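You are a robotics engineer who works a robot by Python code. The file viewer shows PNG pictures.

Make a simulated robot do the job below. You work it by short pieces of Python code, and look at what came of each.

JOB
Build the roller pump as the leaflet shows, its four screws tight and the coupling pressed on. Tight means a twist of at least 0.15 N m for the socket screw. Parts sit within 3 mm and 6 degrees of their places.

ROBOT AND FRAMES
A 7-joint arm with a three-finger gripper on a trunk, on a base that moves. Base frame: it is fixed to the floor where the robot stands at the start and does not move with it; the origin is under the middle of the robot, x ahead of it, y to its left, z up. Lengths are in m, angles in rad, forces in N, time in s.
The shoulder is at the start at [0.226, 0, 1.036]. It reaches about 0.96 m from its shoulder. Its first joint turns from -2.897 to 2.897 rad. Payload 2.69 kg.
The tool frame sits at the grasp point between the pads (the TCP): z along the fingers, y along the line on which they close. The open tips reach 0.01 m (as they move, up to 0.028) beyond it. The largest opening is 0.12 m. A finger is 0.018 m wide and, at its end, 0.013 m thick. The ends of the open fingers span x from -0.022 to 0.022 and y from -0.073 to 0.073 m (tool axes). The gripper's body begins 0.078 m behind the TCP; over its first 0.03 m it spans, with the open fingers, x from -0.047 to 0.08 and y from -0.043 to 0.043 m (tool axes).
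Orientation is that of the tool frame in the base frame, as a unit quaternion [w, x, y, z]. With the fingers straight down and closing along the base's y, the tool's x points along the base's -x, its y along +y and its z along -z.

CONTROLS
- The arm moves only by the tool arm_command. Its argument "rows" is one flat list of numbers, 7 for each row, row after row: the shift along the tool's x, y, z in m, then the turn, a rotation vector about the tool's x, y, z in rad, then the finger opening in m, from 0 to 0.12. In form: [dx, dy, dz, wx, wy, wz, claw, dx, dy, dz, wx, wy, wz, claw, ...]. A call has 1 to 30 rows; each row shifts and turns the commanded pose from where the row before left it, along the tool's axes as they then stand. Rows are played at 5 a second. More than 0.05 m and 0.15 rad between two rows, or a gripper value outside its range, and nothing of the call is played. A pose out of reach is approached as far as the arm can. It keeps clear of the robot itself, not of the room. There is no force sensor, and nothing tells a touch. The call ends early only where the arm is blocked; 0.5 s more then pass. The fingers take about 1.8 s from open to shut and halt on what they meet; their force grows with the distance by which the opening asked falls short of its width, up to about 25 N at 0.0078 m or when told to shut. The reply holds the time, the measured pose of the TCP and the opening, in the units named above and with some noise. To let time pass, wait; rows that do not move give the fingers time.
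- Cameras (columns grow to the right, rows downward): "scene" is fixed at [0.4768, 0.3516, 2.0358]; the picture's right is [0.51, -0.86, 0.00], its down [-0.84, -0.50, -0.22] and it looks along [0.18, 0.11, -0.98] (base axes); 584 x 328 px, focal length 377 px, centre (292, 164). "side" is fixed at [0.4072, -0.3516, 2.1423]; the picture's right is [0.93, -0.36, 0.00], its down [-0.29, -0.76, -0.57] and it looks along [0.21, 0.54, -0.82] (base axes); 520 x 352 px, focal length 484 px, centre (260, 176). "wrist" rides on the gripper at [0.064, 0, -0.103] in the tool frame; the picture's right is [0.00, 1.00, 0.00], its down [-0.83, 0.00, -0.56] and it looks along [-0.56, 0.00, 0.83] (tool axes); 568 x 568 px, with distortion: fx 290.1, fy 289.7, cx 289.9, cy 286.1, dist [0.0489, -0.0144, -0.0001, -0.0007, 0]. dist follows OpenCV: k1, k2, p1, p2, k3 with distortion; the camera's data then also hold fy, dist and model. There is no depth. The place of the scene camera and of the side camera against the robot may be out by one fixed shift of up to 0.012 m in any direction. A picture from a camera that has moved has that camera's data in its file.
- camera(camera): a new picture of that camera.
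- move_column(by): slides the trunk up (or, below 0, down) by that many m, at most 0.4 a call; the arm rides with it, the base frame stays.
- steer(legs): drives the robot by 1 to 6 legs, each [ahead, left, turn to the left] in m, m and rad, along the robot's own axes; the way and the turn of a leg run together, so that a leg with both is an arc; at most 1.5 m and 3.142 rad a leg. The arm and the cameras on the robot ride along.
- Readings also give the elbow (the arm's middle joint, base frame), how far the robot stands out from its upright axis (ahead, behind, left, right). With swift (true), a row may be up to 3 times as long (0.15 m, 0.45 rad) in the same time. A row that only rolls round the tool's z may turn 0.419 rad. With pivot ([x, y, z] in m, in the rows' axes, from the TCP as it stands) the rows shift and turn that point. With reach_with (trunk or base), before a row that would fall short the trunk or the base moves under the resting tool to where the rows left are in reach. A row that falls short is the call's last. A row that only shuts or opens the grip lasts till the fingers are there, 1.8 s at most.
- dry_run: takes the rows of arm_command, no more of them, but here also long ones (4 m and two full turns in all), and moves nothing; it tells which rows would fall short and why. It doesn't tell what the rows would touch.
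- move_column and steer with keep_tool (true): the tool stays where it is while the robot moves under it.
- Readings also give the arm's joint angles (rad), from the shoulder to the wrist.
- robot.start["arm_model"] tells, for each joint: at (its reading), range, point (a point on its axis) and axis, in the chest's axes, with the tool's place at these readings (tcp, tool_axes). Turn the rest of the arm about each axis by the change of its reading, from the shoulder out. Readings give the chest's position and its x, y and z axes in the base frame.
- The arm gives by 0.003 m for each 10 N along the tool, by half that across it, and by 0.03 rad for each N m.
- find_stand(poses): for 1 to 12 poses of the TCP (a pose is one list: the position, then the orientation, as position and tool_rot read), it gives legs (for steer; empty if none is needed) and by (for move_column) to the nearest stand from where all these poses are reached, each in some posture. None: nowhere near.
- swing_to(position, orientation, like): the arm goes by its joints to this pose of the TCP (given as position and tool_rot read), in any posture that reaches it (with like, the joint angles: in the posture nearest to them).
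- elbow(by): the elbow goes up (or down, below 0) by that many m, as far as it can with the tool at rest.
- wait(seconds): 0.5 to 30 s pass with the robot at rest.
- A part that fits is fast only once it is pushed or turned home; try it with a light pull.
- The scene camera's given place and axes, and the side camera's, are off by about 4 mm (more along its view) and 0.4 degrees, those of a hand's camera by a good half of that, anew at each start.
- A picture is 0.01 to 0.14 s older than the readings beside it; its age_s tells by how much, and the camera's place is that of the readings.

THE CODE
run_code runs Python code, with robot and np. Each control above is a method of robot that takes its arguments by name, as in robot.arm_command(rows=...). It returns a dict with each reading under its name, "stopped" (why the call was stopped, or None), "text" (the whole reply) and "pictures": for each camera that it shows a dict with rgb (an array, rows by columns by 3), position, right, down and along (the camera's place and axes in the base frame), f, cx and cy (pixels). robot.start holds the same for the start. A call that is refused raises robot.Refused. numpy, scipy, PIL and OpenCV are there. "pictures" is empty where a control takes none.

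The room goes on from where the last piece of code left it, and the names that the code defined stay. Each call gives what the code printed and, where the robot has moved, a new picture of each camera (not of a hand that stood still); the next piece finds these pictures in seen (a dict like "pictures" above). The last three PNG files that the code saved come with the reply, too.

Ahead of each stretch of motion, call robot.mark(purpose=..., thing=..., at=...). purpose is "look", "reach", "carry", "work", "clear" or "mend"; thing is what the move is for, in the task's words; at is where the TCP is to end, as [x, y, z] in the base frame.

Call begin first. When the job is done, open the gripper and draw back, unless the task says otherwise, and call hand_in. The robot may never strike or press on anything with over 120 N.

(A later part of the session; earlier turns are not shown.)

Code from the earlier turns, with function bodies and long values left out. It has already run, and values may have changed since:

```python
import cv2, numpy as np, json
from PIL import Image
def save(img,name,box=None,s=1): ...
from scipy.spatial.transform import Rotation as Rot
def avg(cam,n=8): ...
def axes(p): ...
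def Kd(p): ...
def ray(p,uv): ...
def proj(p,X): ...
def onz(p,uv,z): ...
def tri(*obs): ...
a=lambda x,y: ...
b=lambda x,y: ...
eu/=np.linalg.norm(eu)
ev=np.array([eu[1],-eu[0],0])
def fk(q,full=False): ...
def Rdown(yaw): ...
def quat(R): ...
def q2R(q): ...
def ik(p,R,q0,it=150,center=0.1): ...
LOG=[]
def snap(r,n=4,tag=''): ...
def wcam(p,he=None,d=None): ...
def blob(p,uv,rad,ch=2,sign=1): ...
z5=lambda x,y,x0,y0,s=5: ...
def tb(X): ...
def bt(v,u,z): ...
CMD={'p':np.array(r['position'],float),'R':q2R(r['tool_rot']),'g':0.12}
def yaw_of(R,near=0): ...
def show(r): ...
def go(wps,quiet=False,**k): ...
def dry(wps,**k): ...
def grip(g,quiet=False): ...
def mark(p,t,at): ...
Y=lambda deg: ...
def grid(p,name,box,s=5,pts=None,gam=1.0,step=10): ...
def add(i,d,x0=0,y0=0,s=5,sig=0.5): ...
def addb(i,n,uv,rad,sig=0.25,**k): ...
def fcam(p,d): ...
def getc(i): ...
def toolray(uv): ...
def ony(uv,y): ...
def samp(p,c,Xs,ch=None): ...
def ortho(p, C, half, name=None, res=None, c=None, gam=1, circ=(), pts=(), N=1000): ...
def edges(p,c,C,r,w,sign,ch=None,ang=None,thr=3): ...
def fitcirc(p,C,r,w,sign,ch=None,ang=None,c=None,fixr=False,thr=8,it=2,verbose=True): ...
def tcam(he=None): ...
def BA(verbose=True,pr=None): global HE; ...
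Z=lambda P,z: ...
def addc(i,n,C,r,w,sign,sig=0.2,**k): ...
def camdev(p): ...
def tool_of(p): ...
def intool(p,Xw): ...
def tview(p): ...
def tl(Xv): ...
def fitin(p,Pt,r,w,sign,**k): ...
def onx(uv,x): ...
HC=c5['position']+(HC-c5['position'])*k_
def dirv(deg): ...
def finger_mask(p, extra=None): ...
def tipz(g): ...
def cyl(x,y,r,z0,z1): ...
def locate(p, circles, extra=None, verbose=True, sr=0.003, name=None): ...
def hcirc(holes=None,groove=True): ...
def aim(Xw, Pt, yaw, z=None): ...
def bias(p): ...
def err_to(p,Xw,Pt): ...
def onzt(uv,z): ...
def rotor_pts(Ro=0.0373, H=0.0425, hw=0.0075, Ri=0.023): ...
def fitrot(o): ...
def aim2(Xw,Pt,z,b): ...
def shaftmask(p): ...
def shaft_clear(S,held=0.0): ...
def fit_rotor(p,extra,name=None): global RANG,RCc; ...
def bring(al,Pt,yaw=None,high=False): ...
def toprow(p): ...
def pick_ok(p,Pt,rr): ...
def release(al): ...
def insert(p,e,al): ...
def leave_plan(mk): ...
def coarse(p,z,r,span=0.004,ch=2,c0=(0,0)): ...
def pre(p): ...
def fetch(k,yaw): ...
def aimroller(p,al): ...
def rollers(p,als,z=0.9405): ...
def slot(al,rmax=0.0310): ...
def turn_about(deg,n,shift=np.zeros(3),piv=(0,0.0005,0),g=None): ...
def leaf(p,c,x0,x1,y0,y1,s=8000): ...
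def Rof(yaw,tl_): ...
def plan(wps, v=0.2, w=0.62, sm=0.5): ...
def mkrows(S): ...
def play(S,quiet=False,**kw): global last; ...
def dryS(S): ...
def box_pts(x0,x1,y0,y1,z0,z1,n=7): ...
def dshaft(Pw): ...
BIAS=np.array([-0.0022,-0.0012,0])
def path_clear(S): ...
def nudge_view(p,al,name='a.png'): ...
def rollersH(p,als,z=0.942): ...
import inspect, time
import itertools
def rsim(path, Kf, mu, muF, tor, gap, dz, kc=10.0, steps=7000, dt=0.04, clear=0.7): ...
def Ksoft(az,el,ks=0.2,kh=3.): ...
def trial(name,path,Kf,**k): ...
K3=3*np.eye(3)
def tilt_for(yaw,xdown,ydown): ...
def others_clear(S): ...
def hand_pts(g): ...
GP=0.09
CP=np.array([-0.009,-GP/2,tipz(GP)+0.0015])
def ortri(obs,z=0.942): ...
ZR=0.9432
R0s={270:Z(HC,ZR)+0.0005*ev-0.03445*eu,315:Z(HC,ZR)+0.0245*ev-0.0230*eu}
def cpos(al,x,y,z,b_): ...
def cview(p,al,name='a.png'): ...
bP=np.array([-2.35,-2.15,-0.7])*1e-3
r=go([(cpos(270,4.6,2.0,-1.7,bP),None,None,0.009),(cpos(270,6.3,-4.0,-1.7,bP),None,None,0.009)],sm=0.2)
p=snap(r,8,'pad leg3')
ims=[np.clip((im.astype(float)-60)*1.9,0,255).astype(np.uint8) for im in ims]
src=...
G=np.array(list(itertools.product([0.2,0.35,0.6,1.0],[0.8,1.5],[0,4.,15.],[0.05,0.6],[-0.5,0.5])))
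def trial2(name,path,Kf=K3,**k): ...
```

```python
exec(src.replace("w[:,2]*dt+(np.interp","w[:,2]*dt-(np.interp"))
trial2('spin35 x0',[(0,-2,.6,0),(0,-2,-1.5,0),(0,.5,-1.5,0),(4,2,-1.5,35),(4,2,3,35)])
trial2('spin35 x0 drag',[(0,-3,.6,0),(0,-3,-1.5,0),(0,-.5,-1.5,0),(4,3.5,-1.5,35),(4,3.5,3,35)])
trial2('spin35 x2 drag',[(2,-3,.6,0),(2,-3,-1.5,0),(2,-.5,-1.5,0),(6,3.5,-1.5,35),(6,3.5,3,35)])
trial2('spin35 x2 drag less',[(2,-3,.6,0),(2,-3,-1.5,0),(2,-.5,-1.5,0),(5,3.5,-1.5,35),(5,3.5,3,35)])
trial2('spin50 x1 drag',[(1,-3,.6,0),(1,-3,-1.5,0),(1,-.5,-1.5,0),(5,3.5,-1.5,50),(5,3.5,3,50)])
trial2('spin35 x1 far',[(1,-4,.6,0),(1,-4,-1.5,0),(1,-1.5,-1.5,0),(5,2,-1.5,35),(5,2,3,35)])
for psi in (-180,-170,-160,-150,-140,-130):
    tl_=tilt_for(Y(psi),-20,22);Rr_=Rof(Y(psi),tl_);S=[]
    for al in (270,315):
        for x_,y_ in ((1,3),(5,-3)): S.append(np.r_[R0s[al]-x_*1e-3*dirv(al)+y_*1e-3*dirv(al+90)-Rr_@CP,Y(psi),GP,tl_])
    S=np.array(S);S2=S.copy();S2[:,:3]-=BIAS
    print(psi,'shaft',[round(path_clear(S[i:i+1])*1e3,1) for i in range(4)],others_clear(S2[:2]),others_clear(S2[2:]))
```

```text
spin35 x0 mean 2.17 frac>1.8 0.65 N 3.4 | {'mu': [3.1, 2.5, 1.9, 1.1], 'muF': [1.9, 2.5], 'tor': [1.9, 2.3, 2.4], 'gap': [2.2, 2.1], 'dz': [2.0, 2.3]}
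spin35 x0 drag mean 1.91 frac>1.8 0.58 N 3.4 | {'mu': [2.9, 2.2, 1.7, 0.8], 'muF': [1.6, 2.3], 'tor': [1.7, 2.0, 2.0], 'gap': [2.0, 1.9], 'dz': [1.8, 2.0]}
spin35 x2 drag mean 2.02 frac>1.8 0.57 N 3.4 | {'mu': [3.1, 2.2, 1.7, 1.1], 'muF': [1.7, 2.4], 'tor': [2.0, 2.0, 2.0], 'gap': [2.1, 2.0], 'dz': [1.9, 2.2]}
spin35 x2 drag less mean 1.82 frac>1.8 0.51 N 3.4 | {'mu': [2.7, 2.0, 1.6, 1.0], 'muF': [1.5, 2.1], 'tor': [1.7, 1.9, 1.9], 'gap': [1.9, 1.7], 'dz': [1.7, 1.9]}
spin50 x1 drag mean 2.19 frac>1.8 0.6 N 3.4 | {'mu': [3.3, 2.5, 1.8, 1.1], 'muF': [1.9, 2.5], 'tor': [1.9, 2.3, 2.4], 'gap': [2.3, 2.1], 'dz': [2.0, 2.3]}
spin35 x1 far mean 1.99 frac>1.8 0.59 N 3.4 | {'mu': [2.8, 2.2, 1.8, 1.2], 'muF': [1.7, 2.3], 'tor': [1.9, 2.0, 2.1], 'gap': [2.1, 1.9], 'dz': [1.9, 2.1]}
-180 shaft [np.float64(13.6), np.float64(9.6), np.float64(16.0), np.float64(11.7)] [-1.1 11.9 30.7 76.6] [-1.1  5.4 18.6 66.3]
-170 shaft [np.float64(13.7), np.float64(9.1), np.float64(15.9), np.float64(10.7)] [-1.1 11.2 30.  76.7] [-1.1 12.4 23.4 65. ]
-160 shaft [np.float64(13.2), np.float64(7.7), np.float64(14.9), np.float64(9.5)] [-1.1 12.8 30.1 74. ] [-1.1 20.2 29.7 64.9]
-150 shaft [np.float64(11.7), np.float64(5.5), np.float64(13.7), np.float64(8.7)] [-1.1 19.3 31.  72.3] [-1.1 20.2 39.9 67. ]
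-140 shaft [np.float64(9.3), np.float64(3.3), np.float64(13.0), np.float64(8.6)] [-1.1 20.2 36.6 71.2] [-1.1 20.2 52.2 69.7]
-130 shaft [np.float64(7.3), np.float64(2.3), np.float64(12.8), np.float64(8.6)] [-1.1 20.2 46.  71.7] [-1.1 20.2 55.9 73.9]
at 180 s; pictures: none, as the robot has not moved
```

```python
CP0=CP.copy();CP=CP0+np.array([-0.0005,-0.0008,-0.0006])
def cst(al,x,y,z,psi,b_):
    tl_=tilt_for(Y(psi),-20,22);Rr_=Rof(Y(psi),tl_)
    return np.r_[R0s[al]-x*1e-3*dirv(al)+y*1e-3*dirv(al+90)+[0,0,z*1e-3]-Rr_@CP-b_,Y(psi),GP,tl_]
def cpath(al,keys,b_):
    # keys: (x,y,z,psi,rows)
    S=[]
    for k0,k1 in zip(keys[:-1],keys[1:]):
        n_=k1[4];w_=np.minimum(np.minimum(np.arange(1,n_+1),np.arange(n_,0,-1)),2).astype(float)
        for t in np.cumsum(w_)/w_.sum(): S.append(cst(al,*(np.array(k0[:4])*(1-t)+np.array(k1[:4])*t),b_))
    return np.array(S)
def cview(p,al,name='a.png'):
    locate(p,hcirc(),shaftmask(p),verbose=False);t_,R_=tool_of(p);cn=t_+R_@CP;d=cn-R0s[al];b_=cn-CMD['R']@CP-CMD['p']
    print('corner x(in),y,z',np.round([-d@dirv(al)*1e3,d@dirv(al+90)*1e3,d[2]*1e3],2),'bias',np.round(b_*1e3,2))
    ortho(p,Z(HC,ZR)+0.03*dirv(290),0.03,name,gam=0.7,circ=[(R0s[k],0.0055) for k in R0s],pts=[cn])
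    return b_
bP=np.array([-2.7,-2.2,-0.8])*1e-3
d=CMD['p']+CMD['R']@CP+bP-R0s[270];k0=(-d@dirv(270)*1e3,d@dirv(0)*1e3,d[2]*1e3,-163,0);print(np.round(k0,2))
S=cpath(270,[k0,(k0[0],k0[1],2.5,-164,2),(0.7,2.8,1.8,-178,5),(0.7,2.5,-1.2,-178,2),(0.7,-0.3,-1.2,-178,2)],bP)
mark('mend','roller',S[-1,:3])
r=play(S);p=snap(r,8,'spin start');bP2=cview(p,270)
```

```text
[   6.64   -5.21   -1.15 -163.      0.  ]
t 182.7 stop None tb [0.4105 0.2709 0.9495] err mm [-1.  -1.2  0.9] rot [ 0.0055  0.0032 -0.0086] yaw -178.0 grip 0.09 q [1.356, 1.606, -1.304, 1.487, -1.211, 1.429, 0.14] trunk 0.0
corner x(in),y,z [ 0.58 -0.19  0.18] bias [-2.57 -2.3   0.58]
at 183 s; pictures: scene, wrist, side, a.png
```

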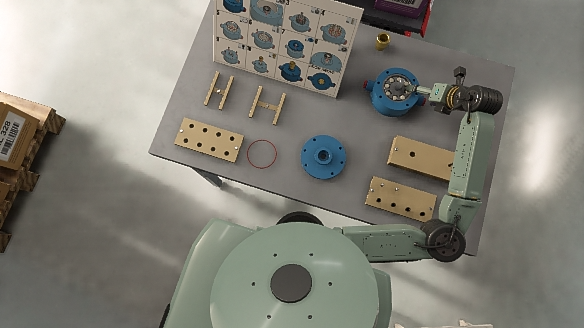

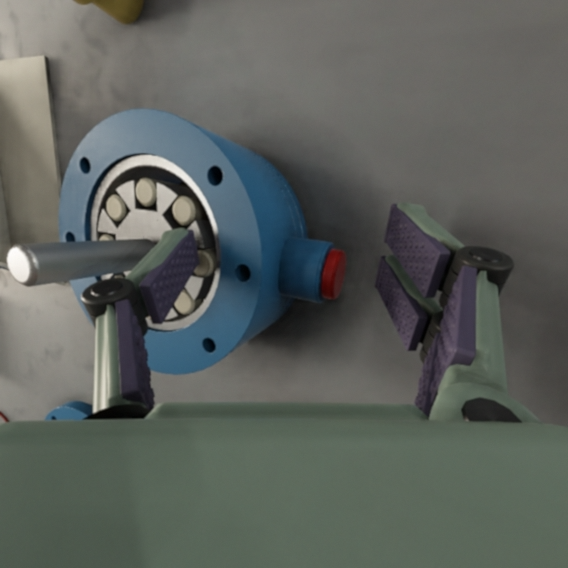

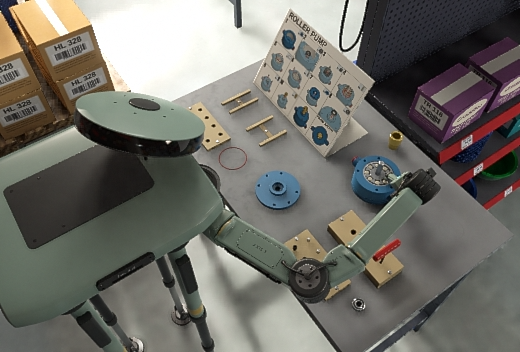

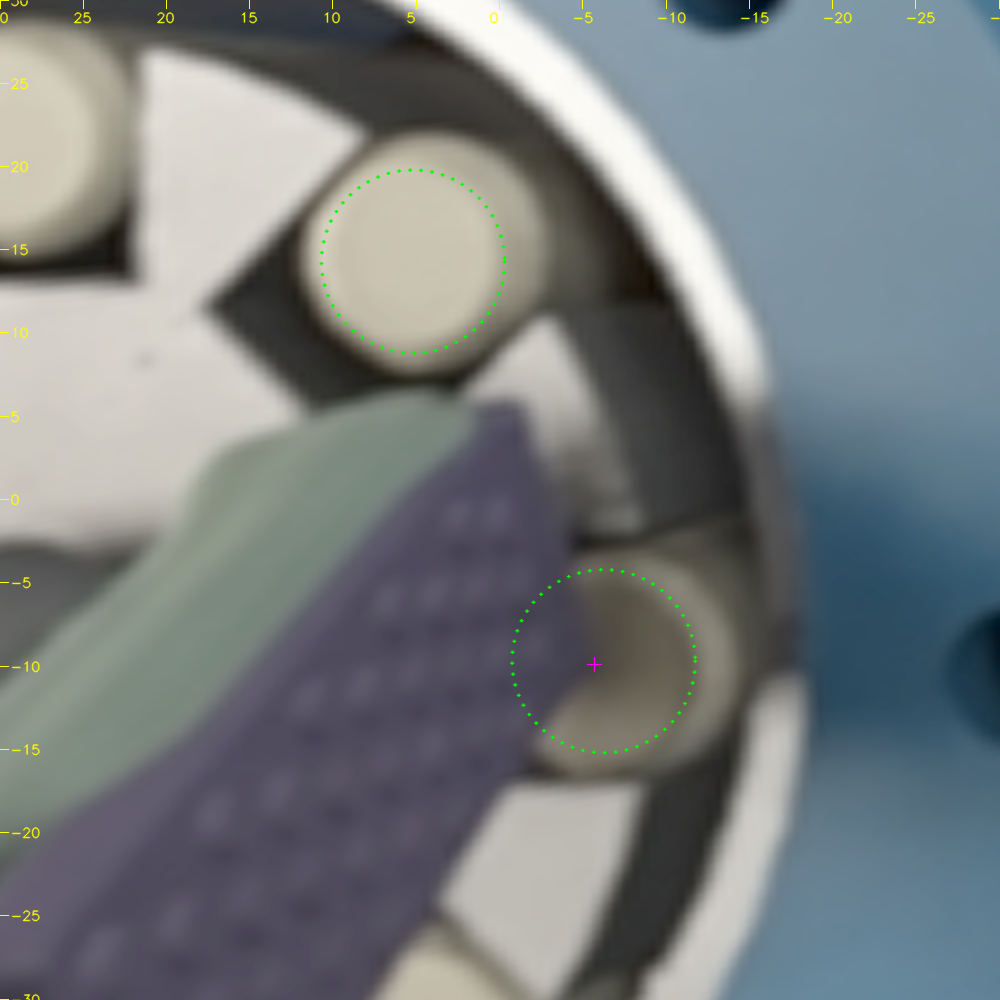

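```python
print(tb(np.array(r['elbow'])))
S=cpath(270,[(0.7,-0.3,-1.2,-178,0),(2.9,-1.6,-1.2,-158,5)],bP)
mark('mend','roller',S[-1,:3])
r=play(S);p=snap(r,8,'spin mid');bP2=cview(p,270)
```

```text
[-0.0158  0.1644  1.0544]
t 184.2 stop None tb [0.4249 0.2796 0.9485] err mm [-2.7 -0.3 -0.1] rot [ 0.0052  0.0014 -0.0034] yaw -158.0 grip 0.09 q [1.201, 1.6, -1.288, 1.243, -1.143, 1.614, -0.257] trunk 0.0
corner x(in),y,z [ 3.4  -2.12 -0.05] bias [-3.32 -1.83  0.35]
at 184 s; pictures: scene, wrist, side, a.png
```

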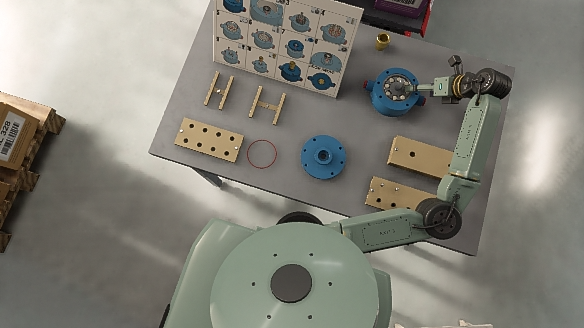

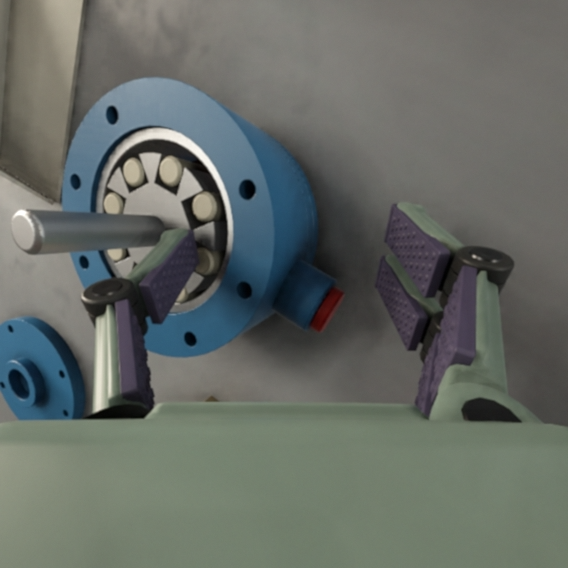

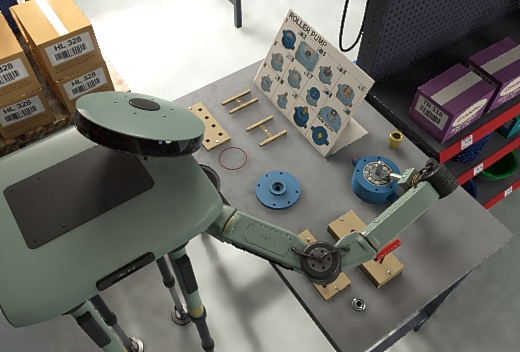

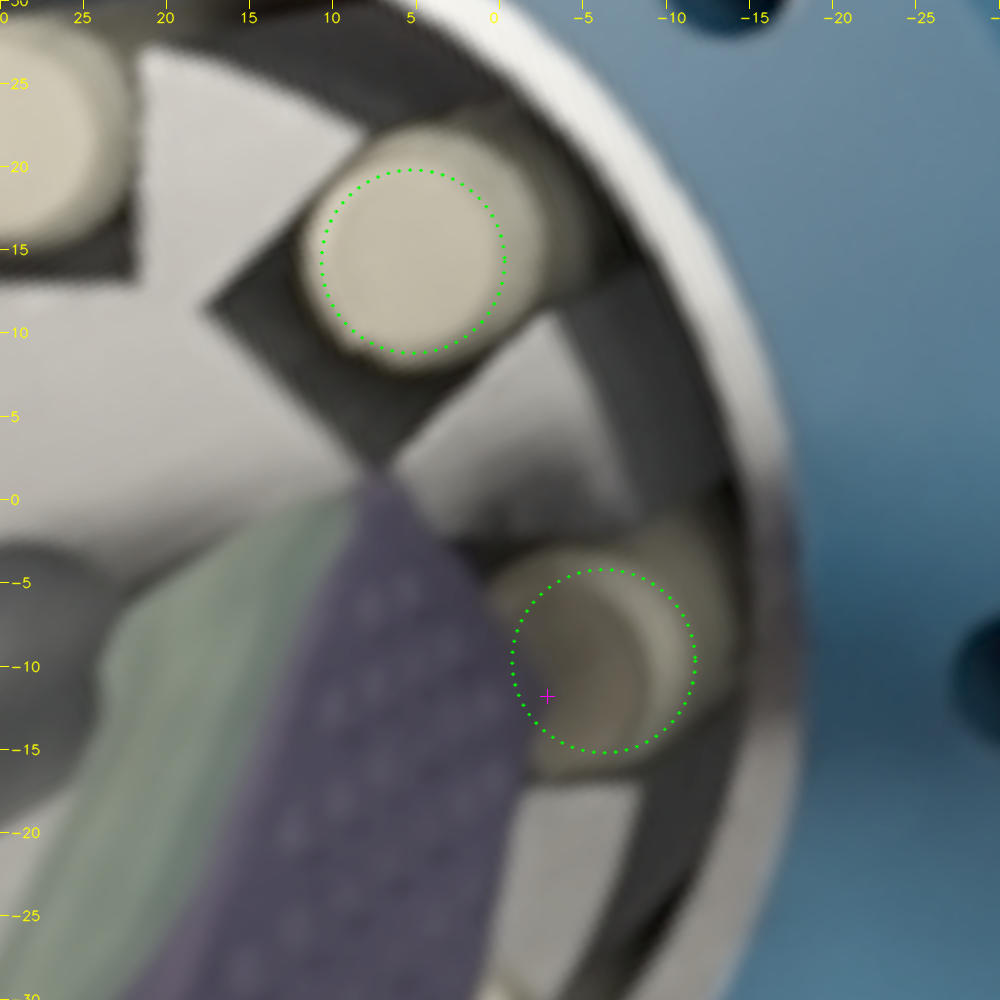

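```python
S1=cpath(270,[(2.9,-1.6,-1.2,-158,0),(4.1,-2.8,-1.2,-138,5),(4.1,-2.3,1.0,-138,1),(4.1,-2.3,4,-138,1)],bP)
# over to the next roller
a0=R0s[270]-0.0041*dirv(270)-0.0023*dirv(0)-R0s[315]
S2=cpath(315,[(-a0@dirv(315)*1e3,a0@dirv(45)*1e3,4,-138,0),(0.7,2.8,3.5,-158,6)],bP)
S=np.vstack([S1,S2]);print(path_clear(S+np.r_[bP,0,0,0,0]))
mark('mend','roller',S[-1,:3])
r=play(S);p=snap(r,8,'after spin');bP2=cview(p,315)
```

```text
0.004017300352045641
t 187.3 stop None tb [0.4534 0.2909 0.9523] err mm [-1.4  0.3 -1. ] rot [-0.0011  0.001  -0.0017] yaw -158.0 grip 0.0897 q [1.117, 1.621, -1.297, 1.148, -1.152, 1.613, -0.267] trunk 0.0
corner x(in),y,z [1.07 3.04 3.1 ] bias [-2.88 -1.8  -1.2 ]
at 187 s; pictures: scene, wrist, side, a.png
```

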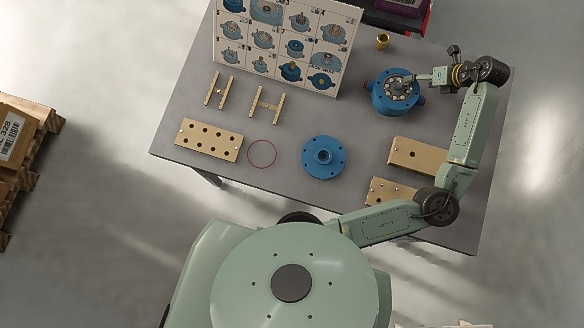

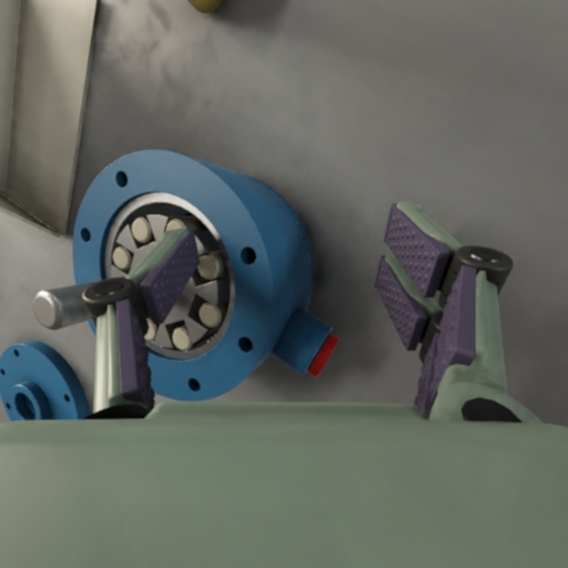

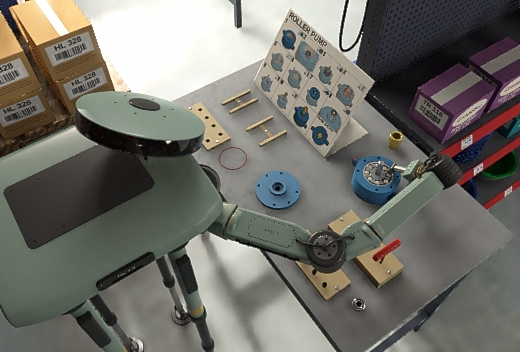

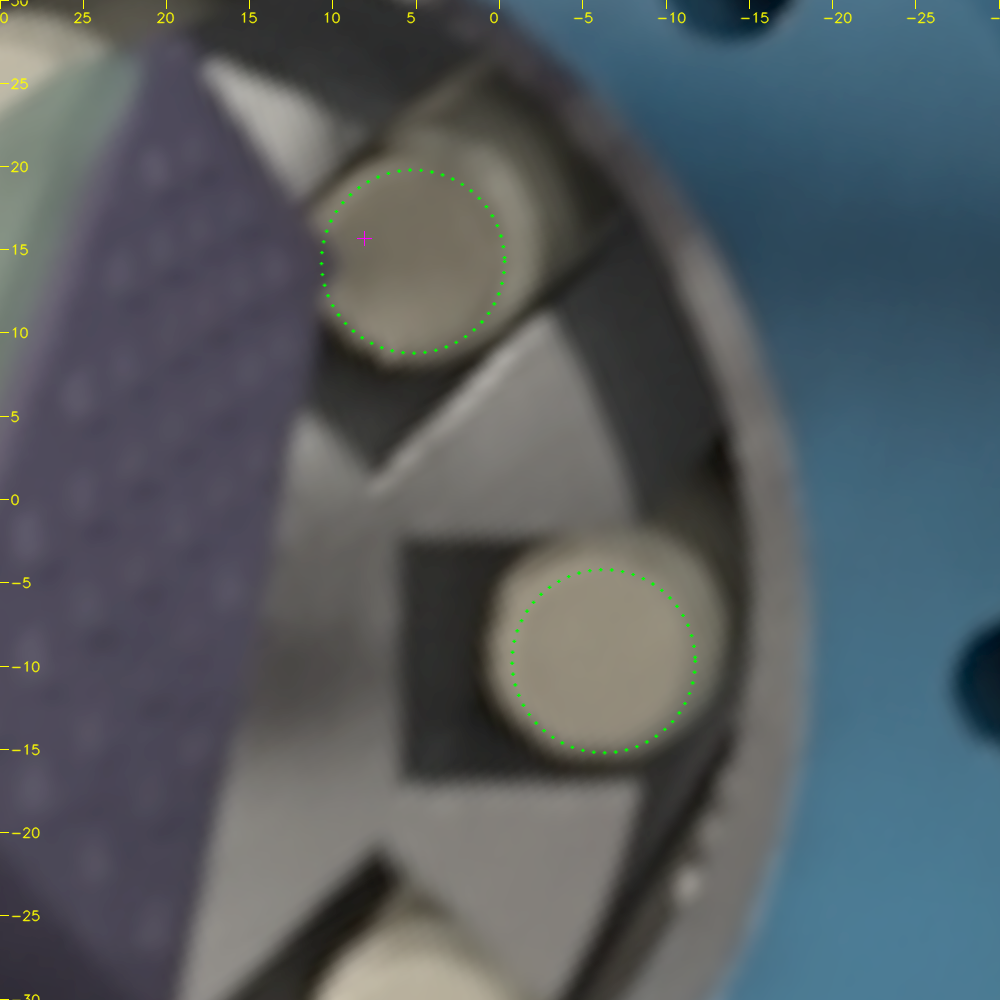

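```python
def rs3(paths,mu,muF,tor,kc,rb,clear,gap,out0=0.3,steps=7000,dt=0.04,Kf=3*np.eye(3),rec=()):
    # paths: B x n x 4 (x,y,z,spin deg), equal time per leg
    B=len(mu);r=7.;L=42.;paths=np.array(paths,float)
    if paths.ndim==2: paths=np.tile(paths,(B,1,1))
    n_=paths.shape[1];dl=np.maximum(np.linalg.norm(np.diff(paths[:,:,:3],axis=1),axis=2).mean(0),1.2);sl=np.r_[0,np.cumsum(dl)];sl=sl/sl[-1]*0.87
    c=np.zeros((B,3));c[:,2]=L/2;th=np.zeros((B,2));v=np.zeros((B,3));w=np.zeros((B,3));phi=np.zeros(B)
    f=paths[:,0,:3]+[0,0,L];fv=np.zeros((B,3));an=np.arange(10)*np.pi/5;one=np.ones(B)
    loc=[np.c_[rb*np.cos(t),rb*np.sin(t),-L/2*one] for t in an];nr=[(0,0,1)]*10;off=[0*one]*10
    for (nx,ny,o) in ((-1,0,-(r+5.-out0)*one),(1,0,-(r+out0)*one),(0,-1,-(r+gap*clear)),(0,1,-(r+clear*(1-gap)))):
        for zz in(-L/2+1,L/2-1): loc.append(np.c_[-nx*r*one,-ny*r*one,zz*one]);nr.append((nx,ny,0));off.append(o)
    loc=np.stack(loc,1);nr=np.array(nr,float);off=np.array(off).T;kk=kc[:,None]*np.r_[np.ones(10)/3,np.ones(8)]
    S=np.zeros((B,18,3));SF=np.zeros((B,4));I=np.array([159,159,24.5]);R_=[];sp0=0*one
    def cr(a_,b_): return np.stack([a_[...,1]*b_[...,2]-a_[...,2]*b_[...,1],a_[...,2]*b_[...,0]-a_[...,0]*b_[...,2],a_[...,0]*b_[...,1]-a_[...,1]*b_[...,0]],-1)
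    recs=[int(sl[k]*steps) for k in rec]
    for i in range(steps):
        s_=np.interp(i/steps,sl,np.arange(n_));j=min(int(s_),n_-2);cm=paths[:,j]+(paths[:,j+1]-paths[:,j])*(s_-j);cmd=cm[:,:3]+[0,0,L];sp=np.radians(cm[:,3])
        R=Rot.from_rotvec(np.c_[th,0*phi]).as_matrix();rp=loc@R.transpose(0,2,1)
        pen=off-((c[:,None]+rp)*nr).sum(2)
        vp=v[:,None]+cr(w[:,None],rp);vn=(vp*nr).sum(2);vt=vp-vn[...,None]*nr
        N=np.maximum(np.maximum(pen,0)*kk-(pen>0)*vn*0.4,0)
        S-=vt*dt*kk[...,None];m=np.sqrt((S*S).sum(2))+1e-12;S*=np.minimum(1,mu[:,None]*N/m)[...,None]
        Fc=N[...,None]*nr+S;F=Fc.sum(1);M=cr(rp,Fc).sum(1)
        n=R[:,:,2];rf=f-c;h=(rf*n).sum(1);rv=rf-h[:,None]*n;rad=np.sqrt((rv*rv).sum(1))+1e-9
        ch=np.clip((rad-5.2)/0.6,0,1);drop=np.where(rad<5.8,0.3*ch*ch,rad-5.5);nn=n+rv/rad[:,None]*ch[:,None];nl=np.sqrt((nn*nn).sum(1));nn/=nl[:,None]
        NF=np.maximum(L/2-drop-h,0)/nl*10*(rad<7.3)
        vr=v+cr(w,rf)-fv;vr-=(vr*nn).sum(1)[:,None]*nn
        SF[:,:3]-=vr*dt*10;SF[:,3]-=(w[:,2]*dt-(sp-sp0))*tor*10;sp0=sp;m=np.sqrt((SF*SF).sum(1))+1e-12;SF*=np.minimum(1,muF*NF/m)[:,None]
        FF=-NF[:,None]*nn+SF[:,:3];F+=FF;M+=cr(rf,FF);M[:,2]+=SF[:,3]*tor;F[:,2]-=0.15
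        v+=dt*(F-0.25*v);w+=dt*(M/I-0.25*w);c+=dt*v;th+=dt*w[:,:2];phi+=dt*w[:,2]
        fv+=dt*((cmd-f)@Kf-FF-0.15*fv)*5;f+=dt*fv
        if i in recs: R_.append((c+n*L/2)[:,0].copy())
    return (c-R[:,:,2]*L/2)[:,0],R_
GG=np.array(list(itertools.product([0.15,0.3,0.5,0.8],[0.4,0.7,1.0,1.5],[0,4.],[2.,6,20],[5.5,7.],[0.5,1.0])))
t0=time.time()
e3,r3=rs3([(.4,-2.8,1,0),(.4,-2.5,-1.3,0),(.4,.2,-1.3,0),(3.2,2.1,-1.3,20),(4.3,3.2,-1.3,40),(4.3,2.8,2,40)],*GG.T.copy(),np.ones(len(GG))*0.9,rec=(3,))
print(time.time()-t0)
e2,r2=rs3([(2.6,-2.8,.5,0),(2.6,-2.3,-1,0),(4.6,3,-1,0),(4.8,1,-1,0),(6.6,-5.2,-1,0),(6.6,-5.2,2,0)],*GG.T.copy(),np.ones(len(GG))*0.1,out0=0.05,rec=(2,))
for j,n in enumerate(['mu','muF','tor','kc','rb','clear']): print(n,[(float(val),round(float(e3[GG[:,j]==val].mean()),2),round(float(e2[GG[:,j]==val].mean()),2)) for val in np.unique(GG[:,j])])
ok=(e3<0.9)&(r3[0]>2.2)&(e2<0.9)
print(ok.sum(),len(ok))
for g_,x3,t3,x2,t2 in zip(GG[ok],e3[ok],r3[0][ok],e2[ok],r2[0][ok]): print(g_,np.round([x3,t3,x2,t2],2))
```

```text
8.756080389022827
mu [(0.15, 2.14, 2.11), (0.3, 1.29, 0.88), (0.5, 0.78, 0.78), (0.8, 0.41, 0.68)]
muF [(0.4, 0.43, 0.38), (0.7, 1.06, 1.03), (1.0, 1.44, 1.37), (1.5, 1.69, 1.67)]
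tor [(0.0, 0.98, 1.41), (4.0, 1.33, 0.82)]
kc [(2.0, 0.75, 0.58), (6.0, 1.19, 1.12), (20.0, 1.52, 1.64)]
rb [(5.5, 0.86, 0.67), (7.0, 1.45, 1.56)]
clear [(0.5, 1.04, 0.98), (1.0, 1.26, 1.25)]
31 384
[0.15 0.4  0.   2.   5.5  0.5 ] [ 0.04  2.42 -0.03  2.31]
[0.15 0.4  0.   2.   5.5  1.  ] [ 0.08  2.44 -0.06  2.64]
[0.15 0.4  0.   2.   7.   0.5 ] [0.67 2.3  0.65 1.98]
[0.15 0.4  0.   6.   5.5  0.5 ] [0.16 2.26 0.51 2.05]
[0.15 0.4  0.   6.   5.5  1.  ] [0.25 2.35 0.7  2.36]
[0.15 0.4  4.   2.   5.5  0.5 ] [ 0.16  2.57 -0.01  2.03]
[0.15 0.4  4.   2.   5.5  1.  ] [ 0.45  2.56 -0.06  2.05]
[0.15 0.7  0.   2.   5.5  0.5 ] [ 0.39  2.6  -0.06  2.46]
[0.15 0.7  0.   2.   5.5  1.  ] [ 0.57  2.6  -0.06  2.5 ]
[0.15 0.7  4.   2.   5.5  0.5 ] [ 0.57  2.65 -0.06  2.23]
[0.15 0.7  4.   2.   5.5  1.  ] [ 0.78  2.62 -0.06  2.25]
[0.15 1.   0.   2.   5.5  0.5 ] [ 0.63  2.63 -0.06  2.13]
[0.15 1.   0.   2.   5.5  1.  ] [ 0.71  2.57 -0.06  2.17]
[0.15 1.   4.   2.   5.5  0.5 ] [ 0.8   2.64 -0.06  2.29]
[0.15 1.5  0.   2.   5.5  0.5 ] [ 0.8   2.54 -0.06  2.13]
[0.3 0.4 4.  2.  5.5 1. ] [ 0.11  2.21 -0.02  1.41]
[0.3 0.7 0.  2.  5.5 0.5] [ 0.24  2.23 -0.07  2.35]
[0.3 0.7 0.  2.  5.5 1. ] [ 0.45  2.35 -0.07  2.47]
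[0.3 0.7 4.  2.  5.5 0.5] [ 0.43  2.44 -0.07  1.95]
[0.3 0.7 4.  2.  5.5 1. ] [ 0.72  2.45 -0.07  1.94]
[0.3 1.  0.  2.  5.5 0.5] [0.61 2.46 0.01 2.55]
[0.3 1.  0.  2.  5.5 1. ] [0.74 2.46 0.02 2.62]
[0.3 1.  4.  2.  5.5 0.5] [ 0.74  2.52 -0.07  2.1 ]
[0.3 1.5 0.  2.  5.5 0.5] [0.87 2.49 0.32 2.62]
[0.5 1.  0.  2.  5.5 1. ] [0.58 2.22 0.4  2.35]
[0.5 1.  4.  2.  5.5 0.5] [0.49 2.31 0.17 1.85]
[0.5 1.  4.  2.  5.5 1. ] [0.7  2.35 0.29 1.84]
[0.5 1.5 0.  2.  5.5 0.5] [0.75 2.35 0.61 2.5 ]
[0.5 1.5 4.  2.  5.5 0.5] [0.88 2.47 0.34 2.02]
[0.8 1.5 4.  2.  5.5 0.5] [0.54 2.28 0.53 1.85]
[0.8 1.5 4.  2.  5.5 1. ] [0.75 2.4  0.74 1.84]
at 187 s; pictures: none, as the robot has not moved
```

```python
GS=GG[ok][::1]
def multi(named,dzs=(0,),steps=7000,gap=0.9):
    P_=[];Gs=[]
    for nm,pa in named:
        for dz in dzs:
            P_+=[np.array(pa,float)+[0,0,dz,0]]*len(GS);Gs.append(GS)
    Gs=np.vstack(Gs);x,_=rs3(np.array(P_),*Gs.T.copy(),np.ones(len(Gs))*gap,out0=0.6,steps=steps);x=x.reshape(len(named),len(dzs),-1)
    for (nm,_),xx in zip(named,x): print(nm,[ [round(float(x1[GS[:,0]==m_].mean()),1) for m_ in (0.15,0.3,0.5,0.8)] for x1 in xx])
multi([('G',[(-5,0,1,0),(-5,0,-1,0),(-3.5,0,-1,0),(-2,0,-1,0),(-.5,0,-1,0),(-.5,0,2,0)]),
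('crank3',[(3,-3,1,0),(3,-3,-.8,0),(3.2,-1,-.8,0),(4.5,1.5,-.8,0),(6,4,-.8,0),(6,4,2,0)]),
('crank4.5',[(4.5,-2,1,0),(4.5,-2,-.8,0),(4.7,0,-.8,0),(5.7,2,-.8,0),(6.7,4,-.8,0),(6.7,4,2,0)]),
('crank2 flat',[(2,-4,1,0),(2,-4,-.8,0),(2,-1,-.8,0),(2.8,2,-.8,0),(3.6,5,-.8,0),(3.6,5,2,0)]),
('spin lead',[(0,-2,1,0),(0,-2,-.8,0),(0,0.5,-.8,0),(1,1.5,-.8,25),(2.5,2.5,-.8,50),(2.5,2.5,2,50)]),
('outer diag',[(-4,-2,1,0),(-4,-2,-.8,0),(-4,0,-.8,0),(-2,1.5,-.8,20),(0,3,-.8,40),(0,3,2,40)]),
],dzs=(0.5,-0.3))
multi([('G zigzag',[(-5,0,1,0),(-5,0,-1,0)]+[(-5+0.55*k,1.5*(-1)**k,-1,0) for k in range(1,9)]+[(-.6,1.5,2,0)]),
('C zigzag',[(0,0,1,0),(0,0,-1,0)]+[(0+0.55*k,1.5*(-1)**k,-1,0) for k in range(1,9)]+[(4.4,1.5,2,0)]),
('I zigzag',[(3.5,0,1,0),(3.5,0,-1,0)]+[(3.5+0.45*k,1.5*(-1)**k,-1,0) for k in range(1,9)]+[(7.1,1.5,2,0)]),
('I zigzag big',[(3,0,1,0),(3,0,-1,0)]+[(3+0.45*k,3*(-1)**k,-1,0) for k in range(1,9)]+[(6.6,3,2,0)]),
],dzs=(0.5,-0.3),steps=14000)
```

```text
G [[0.9, 0.0, 0.0, 0.0], [0.6, 0.0, 0.0, 0.0]]
crank3 [[1.0, 0.7, 0.6, 0.5], [-0.4, 0.1, 0.4, 0.4]]
crank4.5 [[0.8, 0.8, 0.5, 0.4], [-0.6, -0.3, 0.2, 0.5]]
crank2 flat [[0.8, 0.5, 0.4, 0.3], [0.1, 0.3, 0.4, 0.4]]
spin lead [[1.1, 0.8, 0.8, 0.6], [0.6, 0.5, 0.7, 0.7]]
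outer diag [[2.3, 0.1, 0.1, 0.5], [2.7, 0.1, 0.2, 0.5]]
G zigzag [[3.1, 1.0, 0.1, 0.0], [3.4, 0.4, 0.1, 0.0]]
C zigzag [[0.3, 0.0, -0.0, -0.0], [0.1, 0.0, 0.0, 0.0]]
I zigzag [[2.0, 0.4, 0.2, -0.0], [-0.5, -0.1, -0.0, 0.0]]
I zigzag big [[1.4, 0.4, 0.4, 0.2], [-0.5, -0.2, -0.1, -0.1]]
at 187 s; pictures: none, as the robot has not moved
```

```python
keys=[(0.7,2.8,3.5,-158,0),(-5.8,0.3,1.5,-150,3),(-5.8,0,-1.3,-150,2)]+[(-5.8+0.62*k,2.2*(-1)**k,-1.3,-150,2) for k in range(1,7)]+[(-2,0,-1.3,-150,1)]
S=cpath(315,keys,bP);print(len(S),path_clear(S+np.r_[bP,0,0,0,0]))
mark('mend','roller',S[-1,:3])
r=play(S);p=snap(r,8,'zigzag end');bP2=cview(p,315,'b.png')
S=cpath(315,[keys[-1],(-2,0,3,-150,2)],bP)
r=play(S);p=snap(r,8,'zigzag up');bP2=cview(p,315)
```

```text
18 0.016767963254578536
t 191.0 stop None tb [0.4599 0.2901 0.949 ] err mm [-0.9 -0.2  0.5] rot [ 0.0066  0.0017 -0.0001] yaw -150.0 grip 0.0902 q [1.035, 1.625, -1.299, 1.004, -1.14, 1.7, -0.447] trunk 0.0
corner x(in),y,z [-1.91  0.68 -0.02] bias [-2.41 -1.58  0.48]
t 192.0 stop None tb [0.4592 0.2896 0.9541] err mm [-1.5 -0.8  1.3] rot [ 0.003   0.0003 -0.0005] yaw -150.0 grip 0.0894 q [1.038, 1.63, -1.295, 1.011, -1.138, 1.702, -0.44] trunk 0.0
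corner x(in),y,z [-1.12  0.65  4.19] bias [-3.1  -1.18  0.39]
at 192 s; pictures: scene, wrist, side, b.png, a.png
```

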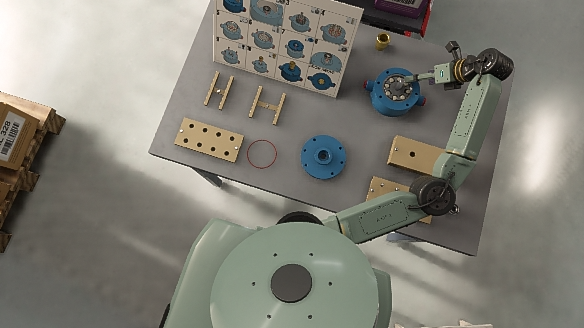

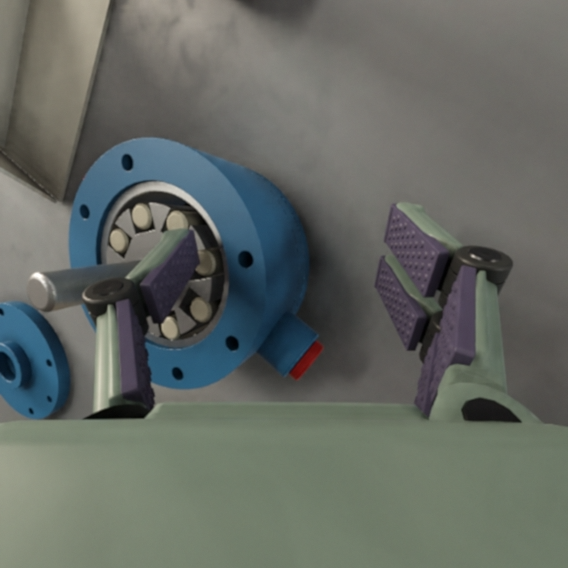

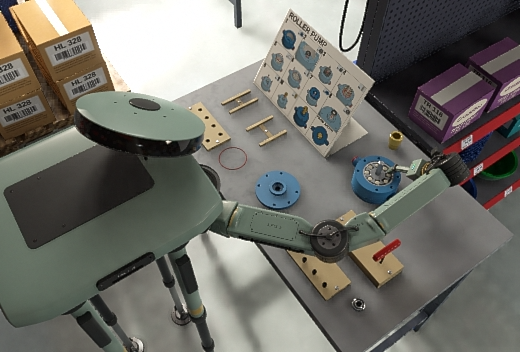

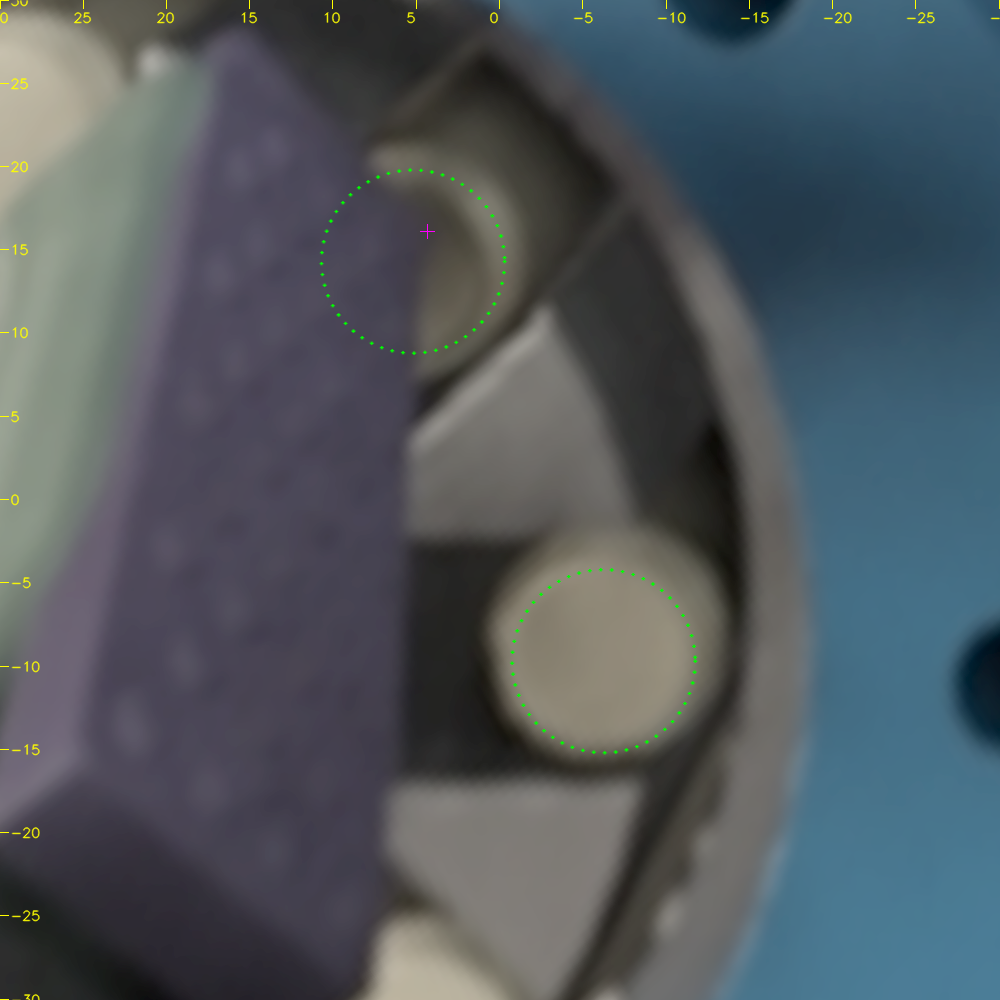

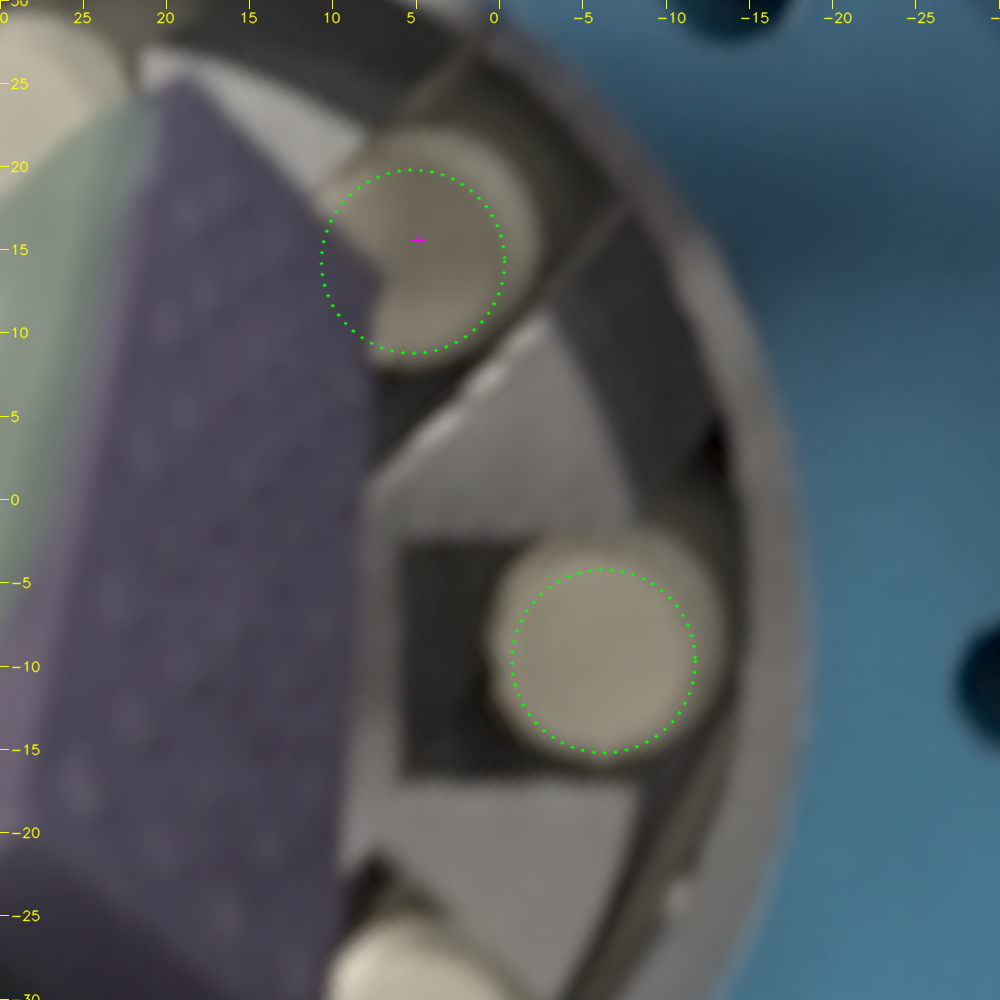

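```python
ALS=np.radians(np.arange(0,360,45.));Rnow=np.array([32.2,31.8,31.5,32.0,31.6,32.2,34.1,33.8])
def sim2d(traj,mu=0.5,clear=0.8,k=0.29,R_=Rnow,t0=0.35):
    # traj: n x 3 (v,u mm, angle rad) of the rotor
    D=np.c_[np.cos(ALS),np.sin(ALS)];P_=D*R_[:,None]+t0*np.c_[-D[:,1],D[:,0]]
    for a_,b_ in zip(traj[:-1],traj[1:]):
        D=np.c_[np.cos(ALS+b_[2]),np.sin(ALS+b_[2])];T_=np.c_[-D[:,1],D[:,0]]
        rel=P_-b_[:2];t=(rel*T_).sum(1);dn=np.clip(t,-clear/2,clear/2)-t
        vw=D@(b_[:2]-a_[:2])+7*(b_[2]-a_[2])*np.sign(dn)
        dr_=np.clip(k*vw,-mu*np.abs(dn),mu*np.abs(dn));P_=P_+T_*dn[:,None]+D*dr_[:,None]
        rr_=((P_-b_[:2])*D).sum(1);P_=P_+D*np.maximum(30-rr_,0)[:,None]
        q_=P_-[3.05,0];qn=np.hypot(*q_.T);P_=P_-D*np.maximum(qn-34.5,0)[:,None]
    return ((P_-traj[-1,:2])*D).sum(1)
def hula(e,s,n,sg=-1,th0=0):
    ph_=np.linspace(0,2*np.pi*n,60*n+1);am=e*np.minimum(1,np.minimum(ph_,ph_[-1]-ph_)/1.0)
    return np.c_[am*np.cos(sg*ph_),am*np.sin(sg*ph_),th0+sg*s/32*ph_/2/np.pi]
for e_ in (0.35,0.5,0.8,1.2):
    for s_ in (0.5,1,1.5,2.5):
        t1=hula(e_,s_,4);t2=hula(e_,s_,4,1,t1[-1,2])
        print(e_,s_,np.round(sim2d(np.vstack([t1,t2])),1))
def dirc(e,s,n,d=292):
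    tr=[];th=0
    for i in range(n):
        sg=-1 if i%2==0 else 1;dv=np.array([np.cos(np.radians(d)),np.sin(np.radians(d))])
        tr+=[np.r_[e*dv,th],np.r_[e*dv,th+sg*0.4/32],np.r_[-e*dv,th+sg*(0.4+s)/32],np.r_[-e*dv,th+sg*s/32]];th+=sg*s/32
    tr=np.array([np.zeros(3)]+tr+[np.array([0,0,th])]);return np.vstack([np.linspace(a_,b_,20) for a_,b_ in zip(tr[:-1],tr[1:])])
for e_ in (0.35,0.5,0.8):
    for s_ in (0.8,1.5): print('dir',e_,s_,np.round(sim2d(dirc(e_,s_,4)),1))
```

```text
0.35 0.5 [31.6 31.2 30.9 31.3 30.7 31.5 33.4 33.2]
0.35 1 [31.6 31.2 30.9 31.4 30.8 31.6 33.5 33.2]
0.35 1.5 [32.  31.6 31.3 31.8 31.1 31.8 33.8 33.7]
0.35 2.5 [33.  32.6 32.2 32.3 31.4 32.1 33.8 34.8]
0.5 0.5 [31.5 31.  30.6 31.  30.5 31.3 33.2 33. ]
0.5 1 [31.3 30.8 30.5 31.  30.4 31.2 33.2 32.9]
0.5 1.5 [31.4 31.  30.7 31.2 30.5 31.4 33.4 33.1]
0.5 2.5 [32.3 31.8 31.5 32.1 31.2 31.7 33.6 34.1]
0.8 0.5 [32.1 31.6 31.1 31.4 30.9 31.6 33.8 33.6]
0.8 1 [31.7 31.2 30.8 31.2 30.6 31.4 33.4 33.2]
0.8 1.5 [31.2 30.8 30.6 30.9 30.6 31.1 33.  32.7]
0.8 2.5 [30.9 30.5 30.6 30.8 30.6 31.  33.  32.7]
1.2 0.5 [32.1 31.6 31.2 31.8 31.1 31.9 33.9 33.6]
1.2 1 [32.  31.4 31.1 31.6 31.  31.7 33.8 33.5]
1.2 1.5 [31.8 31.3 31.  31.4 30.9 31.5 33.6 33.3]
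1.2 2.5 [31.5 31.  30.9 31.  30.9 31.1 33.  33. ]
dir 0.35 0.8 [32.2 32.  32.3 32.3 31.4 32.2 33.6 33.3]
dir 0.35 1.5 [32.4 32.3 32.5 32.3 31.4 32.2 33.7 33.5]
dir 0.5 0.8 [32.4 31.9 32.3 32.3 31.4 32.3 33.3 33.1]
dir 0.5 1.5 [32.4 32.3 32.7 32.3 31.4 32.2 33.5 33.2]
dir 0.8 0.8 [32.5 31.8 31.9 32.3 31.4 32.3 33.6 33.4]
dir 0.8 1.5 [32.5 31.8 32.7 32.3 31.3 32.2 33.2 32.9]
at 192 s; pictures: none, as the robot has not moved
```

```python
def simB(C_,TH_,mu,clear,k=0.29,R_=Rnow):
    # C_: n x B x 2, TH_: n x B
    B=C_.shape[1];D=np.stack([np.cos(ALS),np.sin(ALS)],-1);P_=np.tile(D*R_[:,None]+0.3*np.c_[-D[:,1],D[:,0]],(B,1,1));mu=np.reshape(mu,(-1,1));cl=np.reshape(clear,(-1,1))/2
    for i in range(1,len(C_)):
        an=ALS+TH_[i][:,None];D=np.stack([np.cos(an),np.sin(an)],-1);T_=np.stack([-D[...,1],D[...,0]],-1)
        t=((P_-C_[i][:,None])*T_).sum(2);dn=np.clip(t,-cl,cl)-t
        vw=(D*(C_[i]-C_[i-1])[:,None]).sum(2)+7*(TH_[i]-TH_[i-1])[:,None]*np.sign(dn)
        P_=P_+T_*dn[...,None]+D*np.clip(k*vw,-mu*np.abs(dn),mu*np.abs(dn))[...,None]
        P_=P_+D*np.maximum(30-((P_-C_[i][:,None])*D).sum(2),0)[...,None]
        P_=P_-D*np.maximum(np.hypot(P_[...,0]-3.05,P_[...,1])-34.5,0)[...,None]
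    return ((P_-C_[-1][:,None])*D).sum(2)
PP=np.array(list(itertools.product([0.6,1.0,1.4,2.0],[0,0.2,0.4,0.6,0.9],np.arange(0,360,30))));EE=np.array(list(itertools.product([0.35,0.55,0.9],[0.4,0.8],[0.7,1.0])))
A_=np.array([np.r_[a_,b_] for a_ in PP for b_ in EE]);n_=4
ph_=np.linspace(0,2*np.pi*n_,40*n_+1)[:,None];Cs_=[];Ts_=[];t00=0
for sg in(-1,1):
    az=np.radians(290)+sg*ph_
    Cs_.append(np.stack([A_[:,3]*np.cos(az),A_[:,3]*np.sin(az)],-1));Ts_.append(t00+sg*(A_[:,0]*ph_/2/np.pi+A_[:,1]*(np.sin(ph_-np.radians(A_[:,2]))))/32);t00=sg*A_[:,0]*n_/32
Cs_=np.concatenate([0*Cs_[0][:1]]+Cs_+[0*Cs_[0][:1]]);Ts_=np.concatenate([0*Ts_[0][:1]]+Ts_+[Ts_[1][-1:]])
res=simB(Cs_,Ts_,A_[:,4],A_[:,5]).reshape(len(PP),len(EE),8);sc=res.max(2)
for i in np.argsort(sc.mean(1))[:8]: print(PP[i],sc[i].mean().round(2),sc[i].reshape(3,4).mean(1).round(2),res[i].mean(0).round(1))
for i in np.where((PP[:,1]==0)&(PP[:,2]==0))[0]: print(PP[i],sc[i].mean().round(2),sc[i].reshape(3,4).mean(1).round(2),res[i].mean(0).round(1))
```

```text
[  1.4   0.4 120. ] 32.88 [33.51 32.62 32.51] [31.9 32.1 31.6 32.1 31.3 31.8 32.9 32.3]
[ 2.   0.4 90. ] 32.91 [33.44 32.8  32.47] [31.7 32.  32.  32.1 31.2 31.6 32.9 32.5]
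[  1.    0.4 120. ] 32.93 [33.28 32.63 32.86] [32.1 32.  31.5 32.  31.3 31.8 32.9 32.5]
[  1.    0.4 150. ] 33.0 [33.71 32.86 32.43] [32.1 31.7 31.5 32.  31.3 31.9 33.  32.7]
[ 2.   0.6 90. ] 33.04 [33.41 32.98 32.73] [31.8 32.7 32.4 32.2 31.3 31.5 32.9 32.8]
[  1.    0.2 120. ] 33.05 [33.21 32.72 33.21] [31.6 31.4 31.1 31.6 31.  31.5 33.  32.6]
[ 1.4  0.4 90. ] 33.05 [33.3  32.83 33.01] [31.5 32.  31.8 32.1 31.2 31.4 33.  32.7]
[  1.4   0.6 120. ] 33.06 [33.77 32.97 32.44] [32.7 32.6 31.9 32.3 31.4 32.1 33.1 32.6]
[0.6 0.  0. ] 33.58 [33.47 33.32 33.94] [31.6 31.1 30.7 31.3 30.8 31.6 33.6 33.2]
[1. 0. 0.] 33.45 [33.58 33.09 33.69] [31.5 31.  30.7 31.2 30.7 31.4 33.5 33.1]
[1.4 0.  0. ] 33.46 [33.82 33.2  33.35] [31.5 31.  30.7 31.2 30.7 31.4 33.5 33.1]
[2. 0. 0.] 33.57 [34.24 33.51 32.95] [31.7 31.3 31.  31.4 30.9 31.5 33.5 33.3]
at 192 s; pictures: none, as the robot has not moved
```

```python
RCc=Z(HC,0.942)+0.0002*ev+0.0003*eu
YS=Y(-215);ps=Z(RCc-Rdown(YS)@np.array([0,0.0004,0])-BIAS,0.995)
wps=[(CMD['p']+[0,0,0.045]+0.004*dirv(300),Y(-160),0.075,0.12,0.75*np.array(CMD['tilt'])),(Z(0.6*CMD['p']+0.4*ps,1.042),Y(-185),0.055,0.12,0.3*np.array(CMD['tilt'])),(Z(ps,1.04),Y(-205),0.04,0.12,np.zeros(2)),(ps,YS,0.034,0.08)]
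S=plan(wps);print([round(path_clear(S[i:i+1]+np.r_[BIAS,0,0,0,0])*1e3) for i in range(len(S))],others_clear(S))
if path_clear(S+np.r_[BIAS,0,0,0,0])>0.005:
    mark('mend','rotor',ps)
    r=play(S);p=snap(r,8,'shaft pre');locate(p,hcirc(),shaftmask(p));print('bias',np.round(bias(p)*1e3,2),'shaft in tool',np.round(intool(p,Z(RCc,0.98))*1e3,2))
    ortho(p,Z(HC,ZR),0.05,'a.png',gam=0.7,circ=[(R0s[k],0.0055) for k in R0s])
```

```text
[18, 22, 26, 27, 26, 26, 26, 22, 18, 15, 12, 10, 9, 8, 8] [ 6.  21.3 50.1 76.5]
t 195.3 stop None tb [0.4042 0.3561 0.9935] err mm [-0.8 -0.9 -1.5] rot [-0.0008 -0.0039 -0.0021] yaw -215.0 grip 0.0345 q [1.063, 1.976, -1.503, 1.45, -1.178, 1.679, 1.044] trunk 0.0
locate d mm/mrad [-1.93 -0.54  1.16 -0.41  4.21 -3.49] n 357 in 316 mad 0.08 dr [-0.   -0.28 -0.03 -0.   -0.04 -0.1   0.02 -0.15]
bias [-2.7  -1.4  -0.34] shaft in tool [ 0.38  0.01 14.66]
at 195 s; pictures: scene, wrist, side, a.png
```

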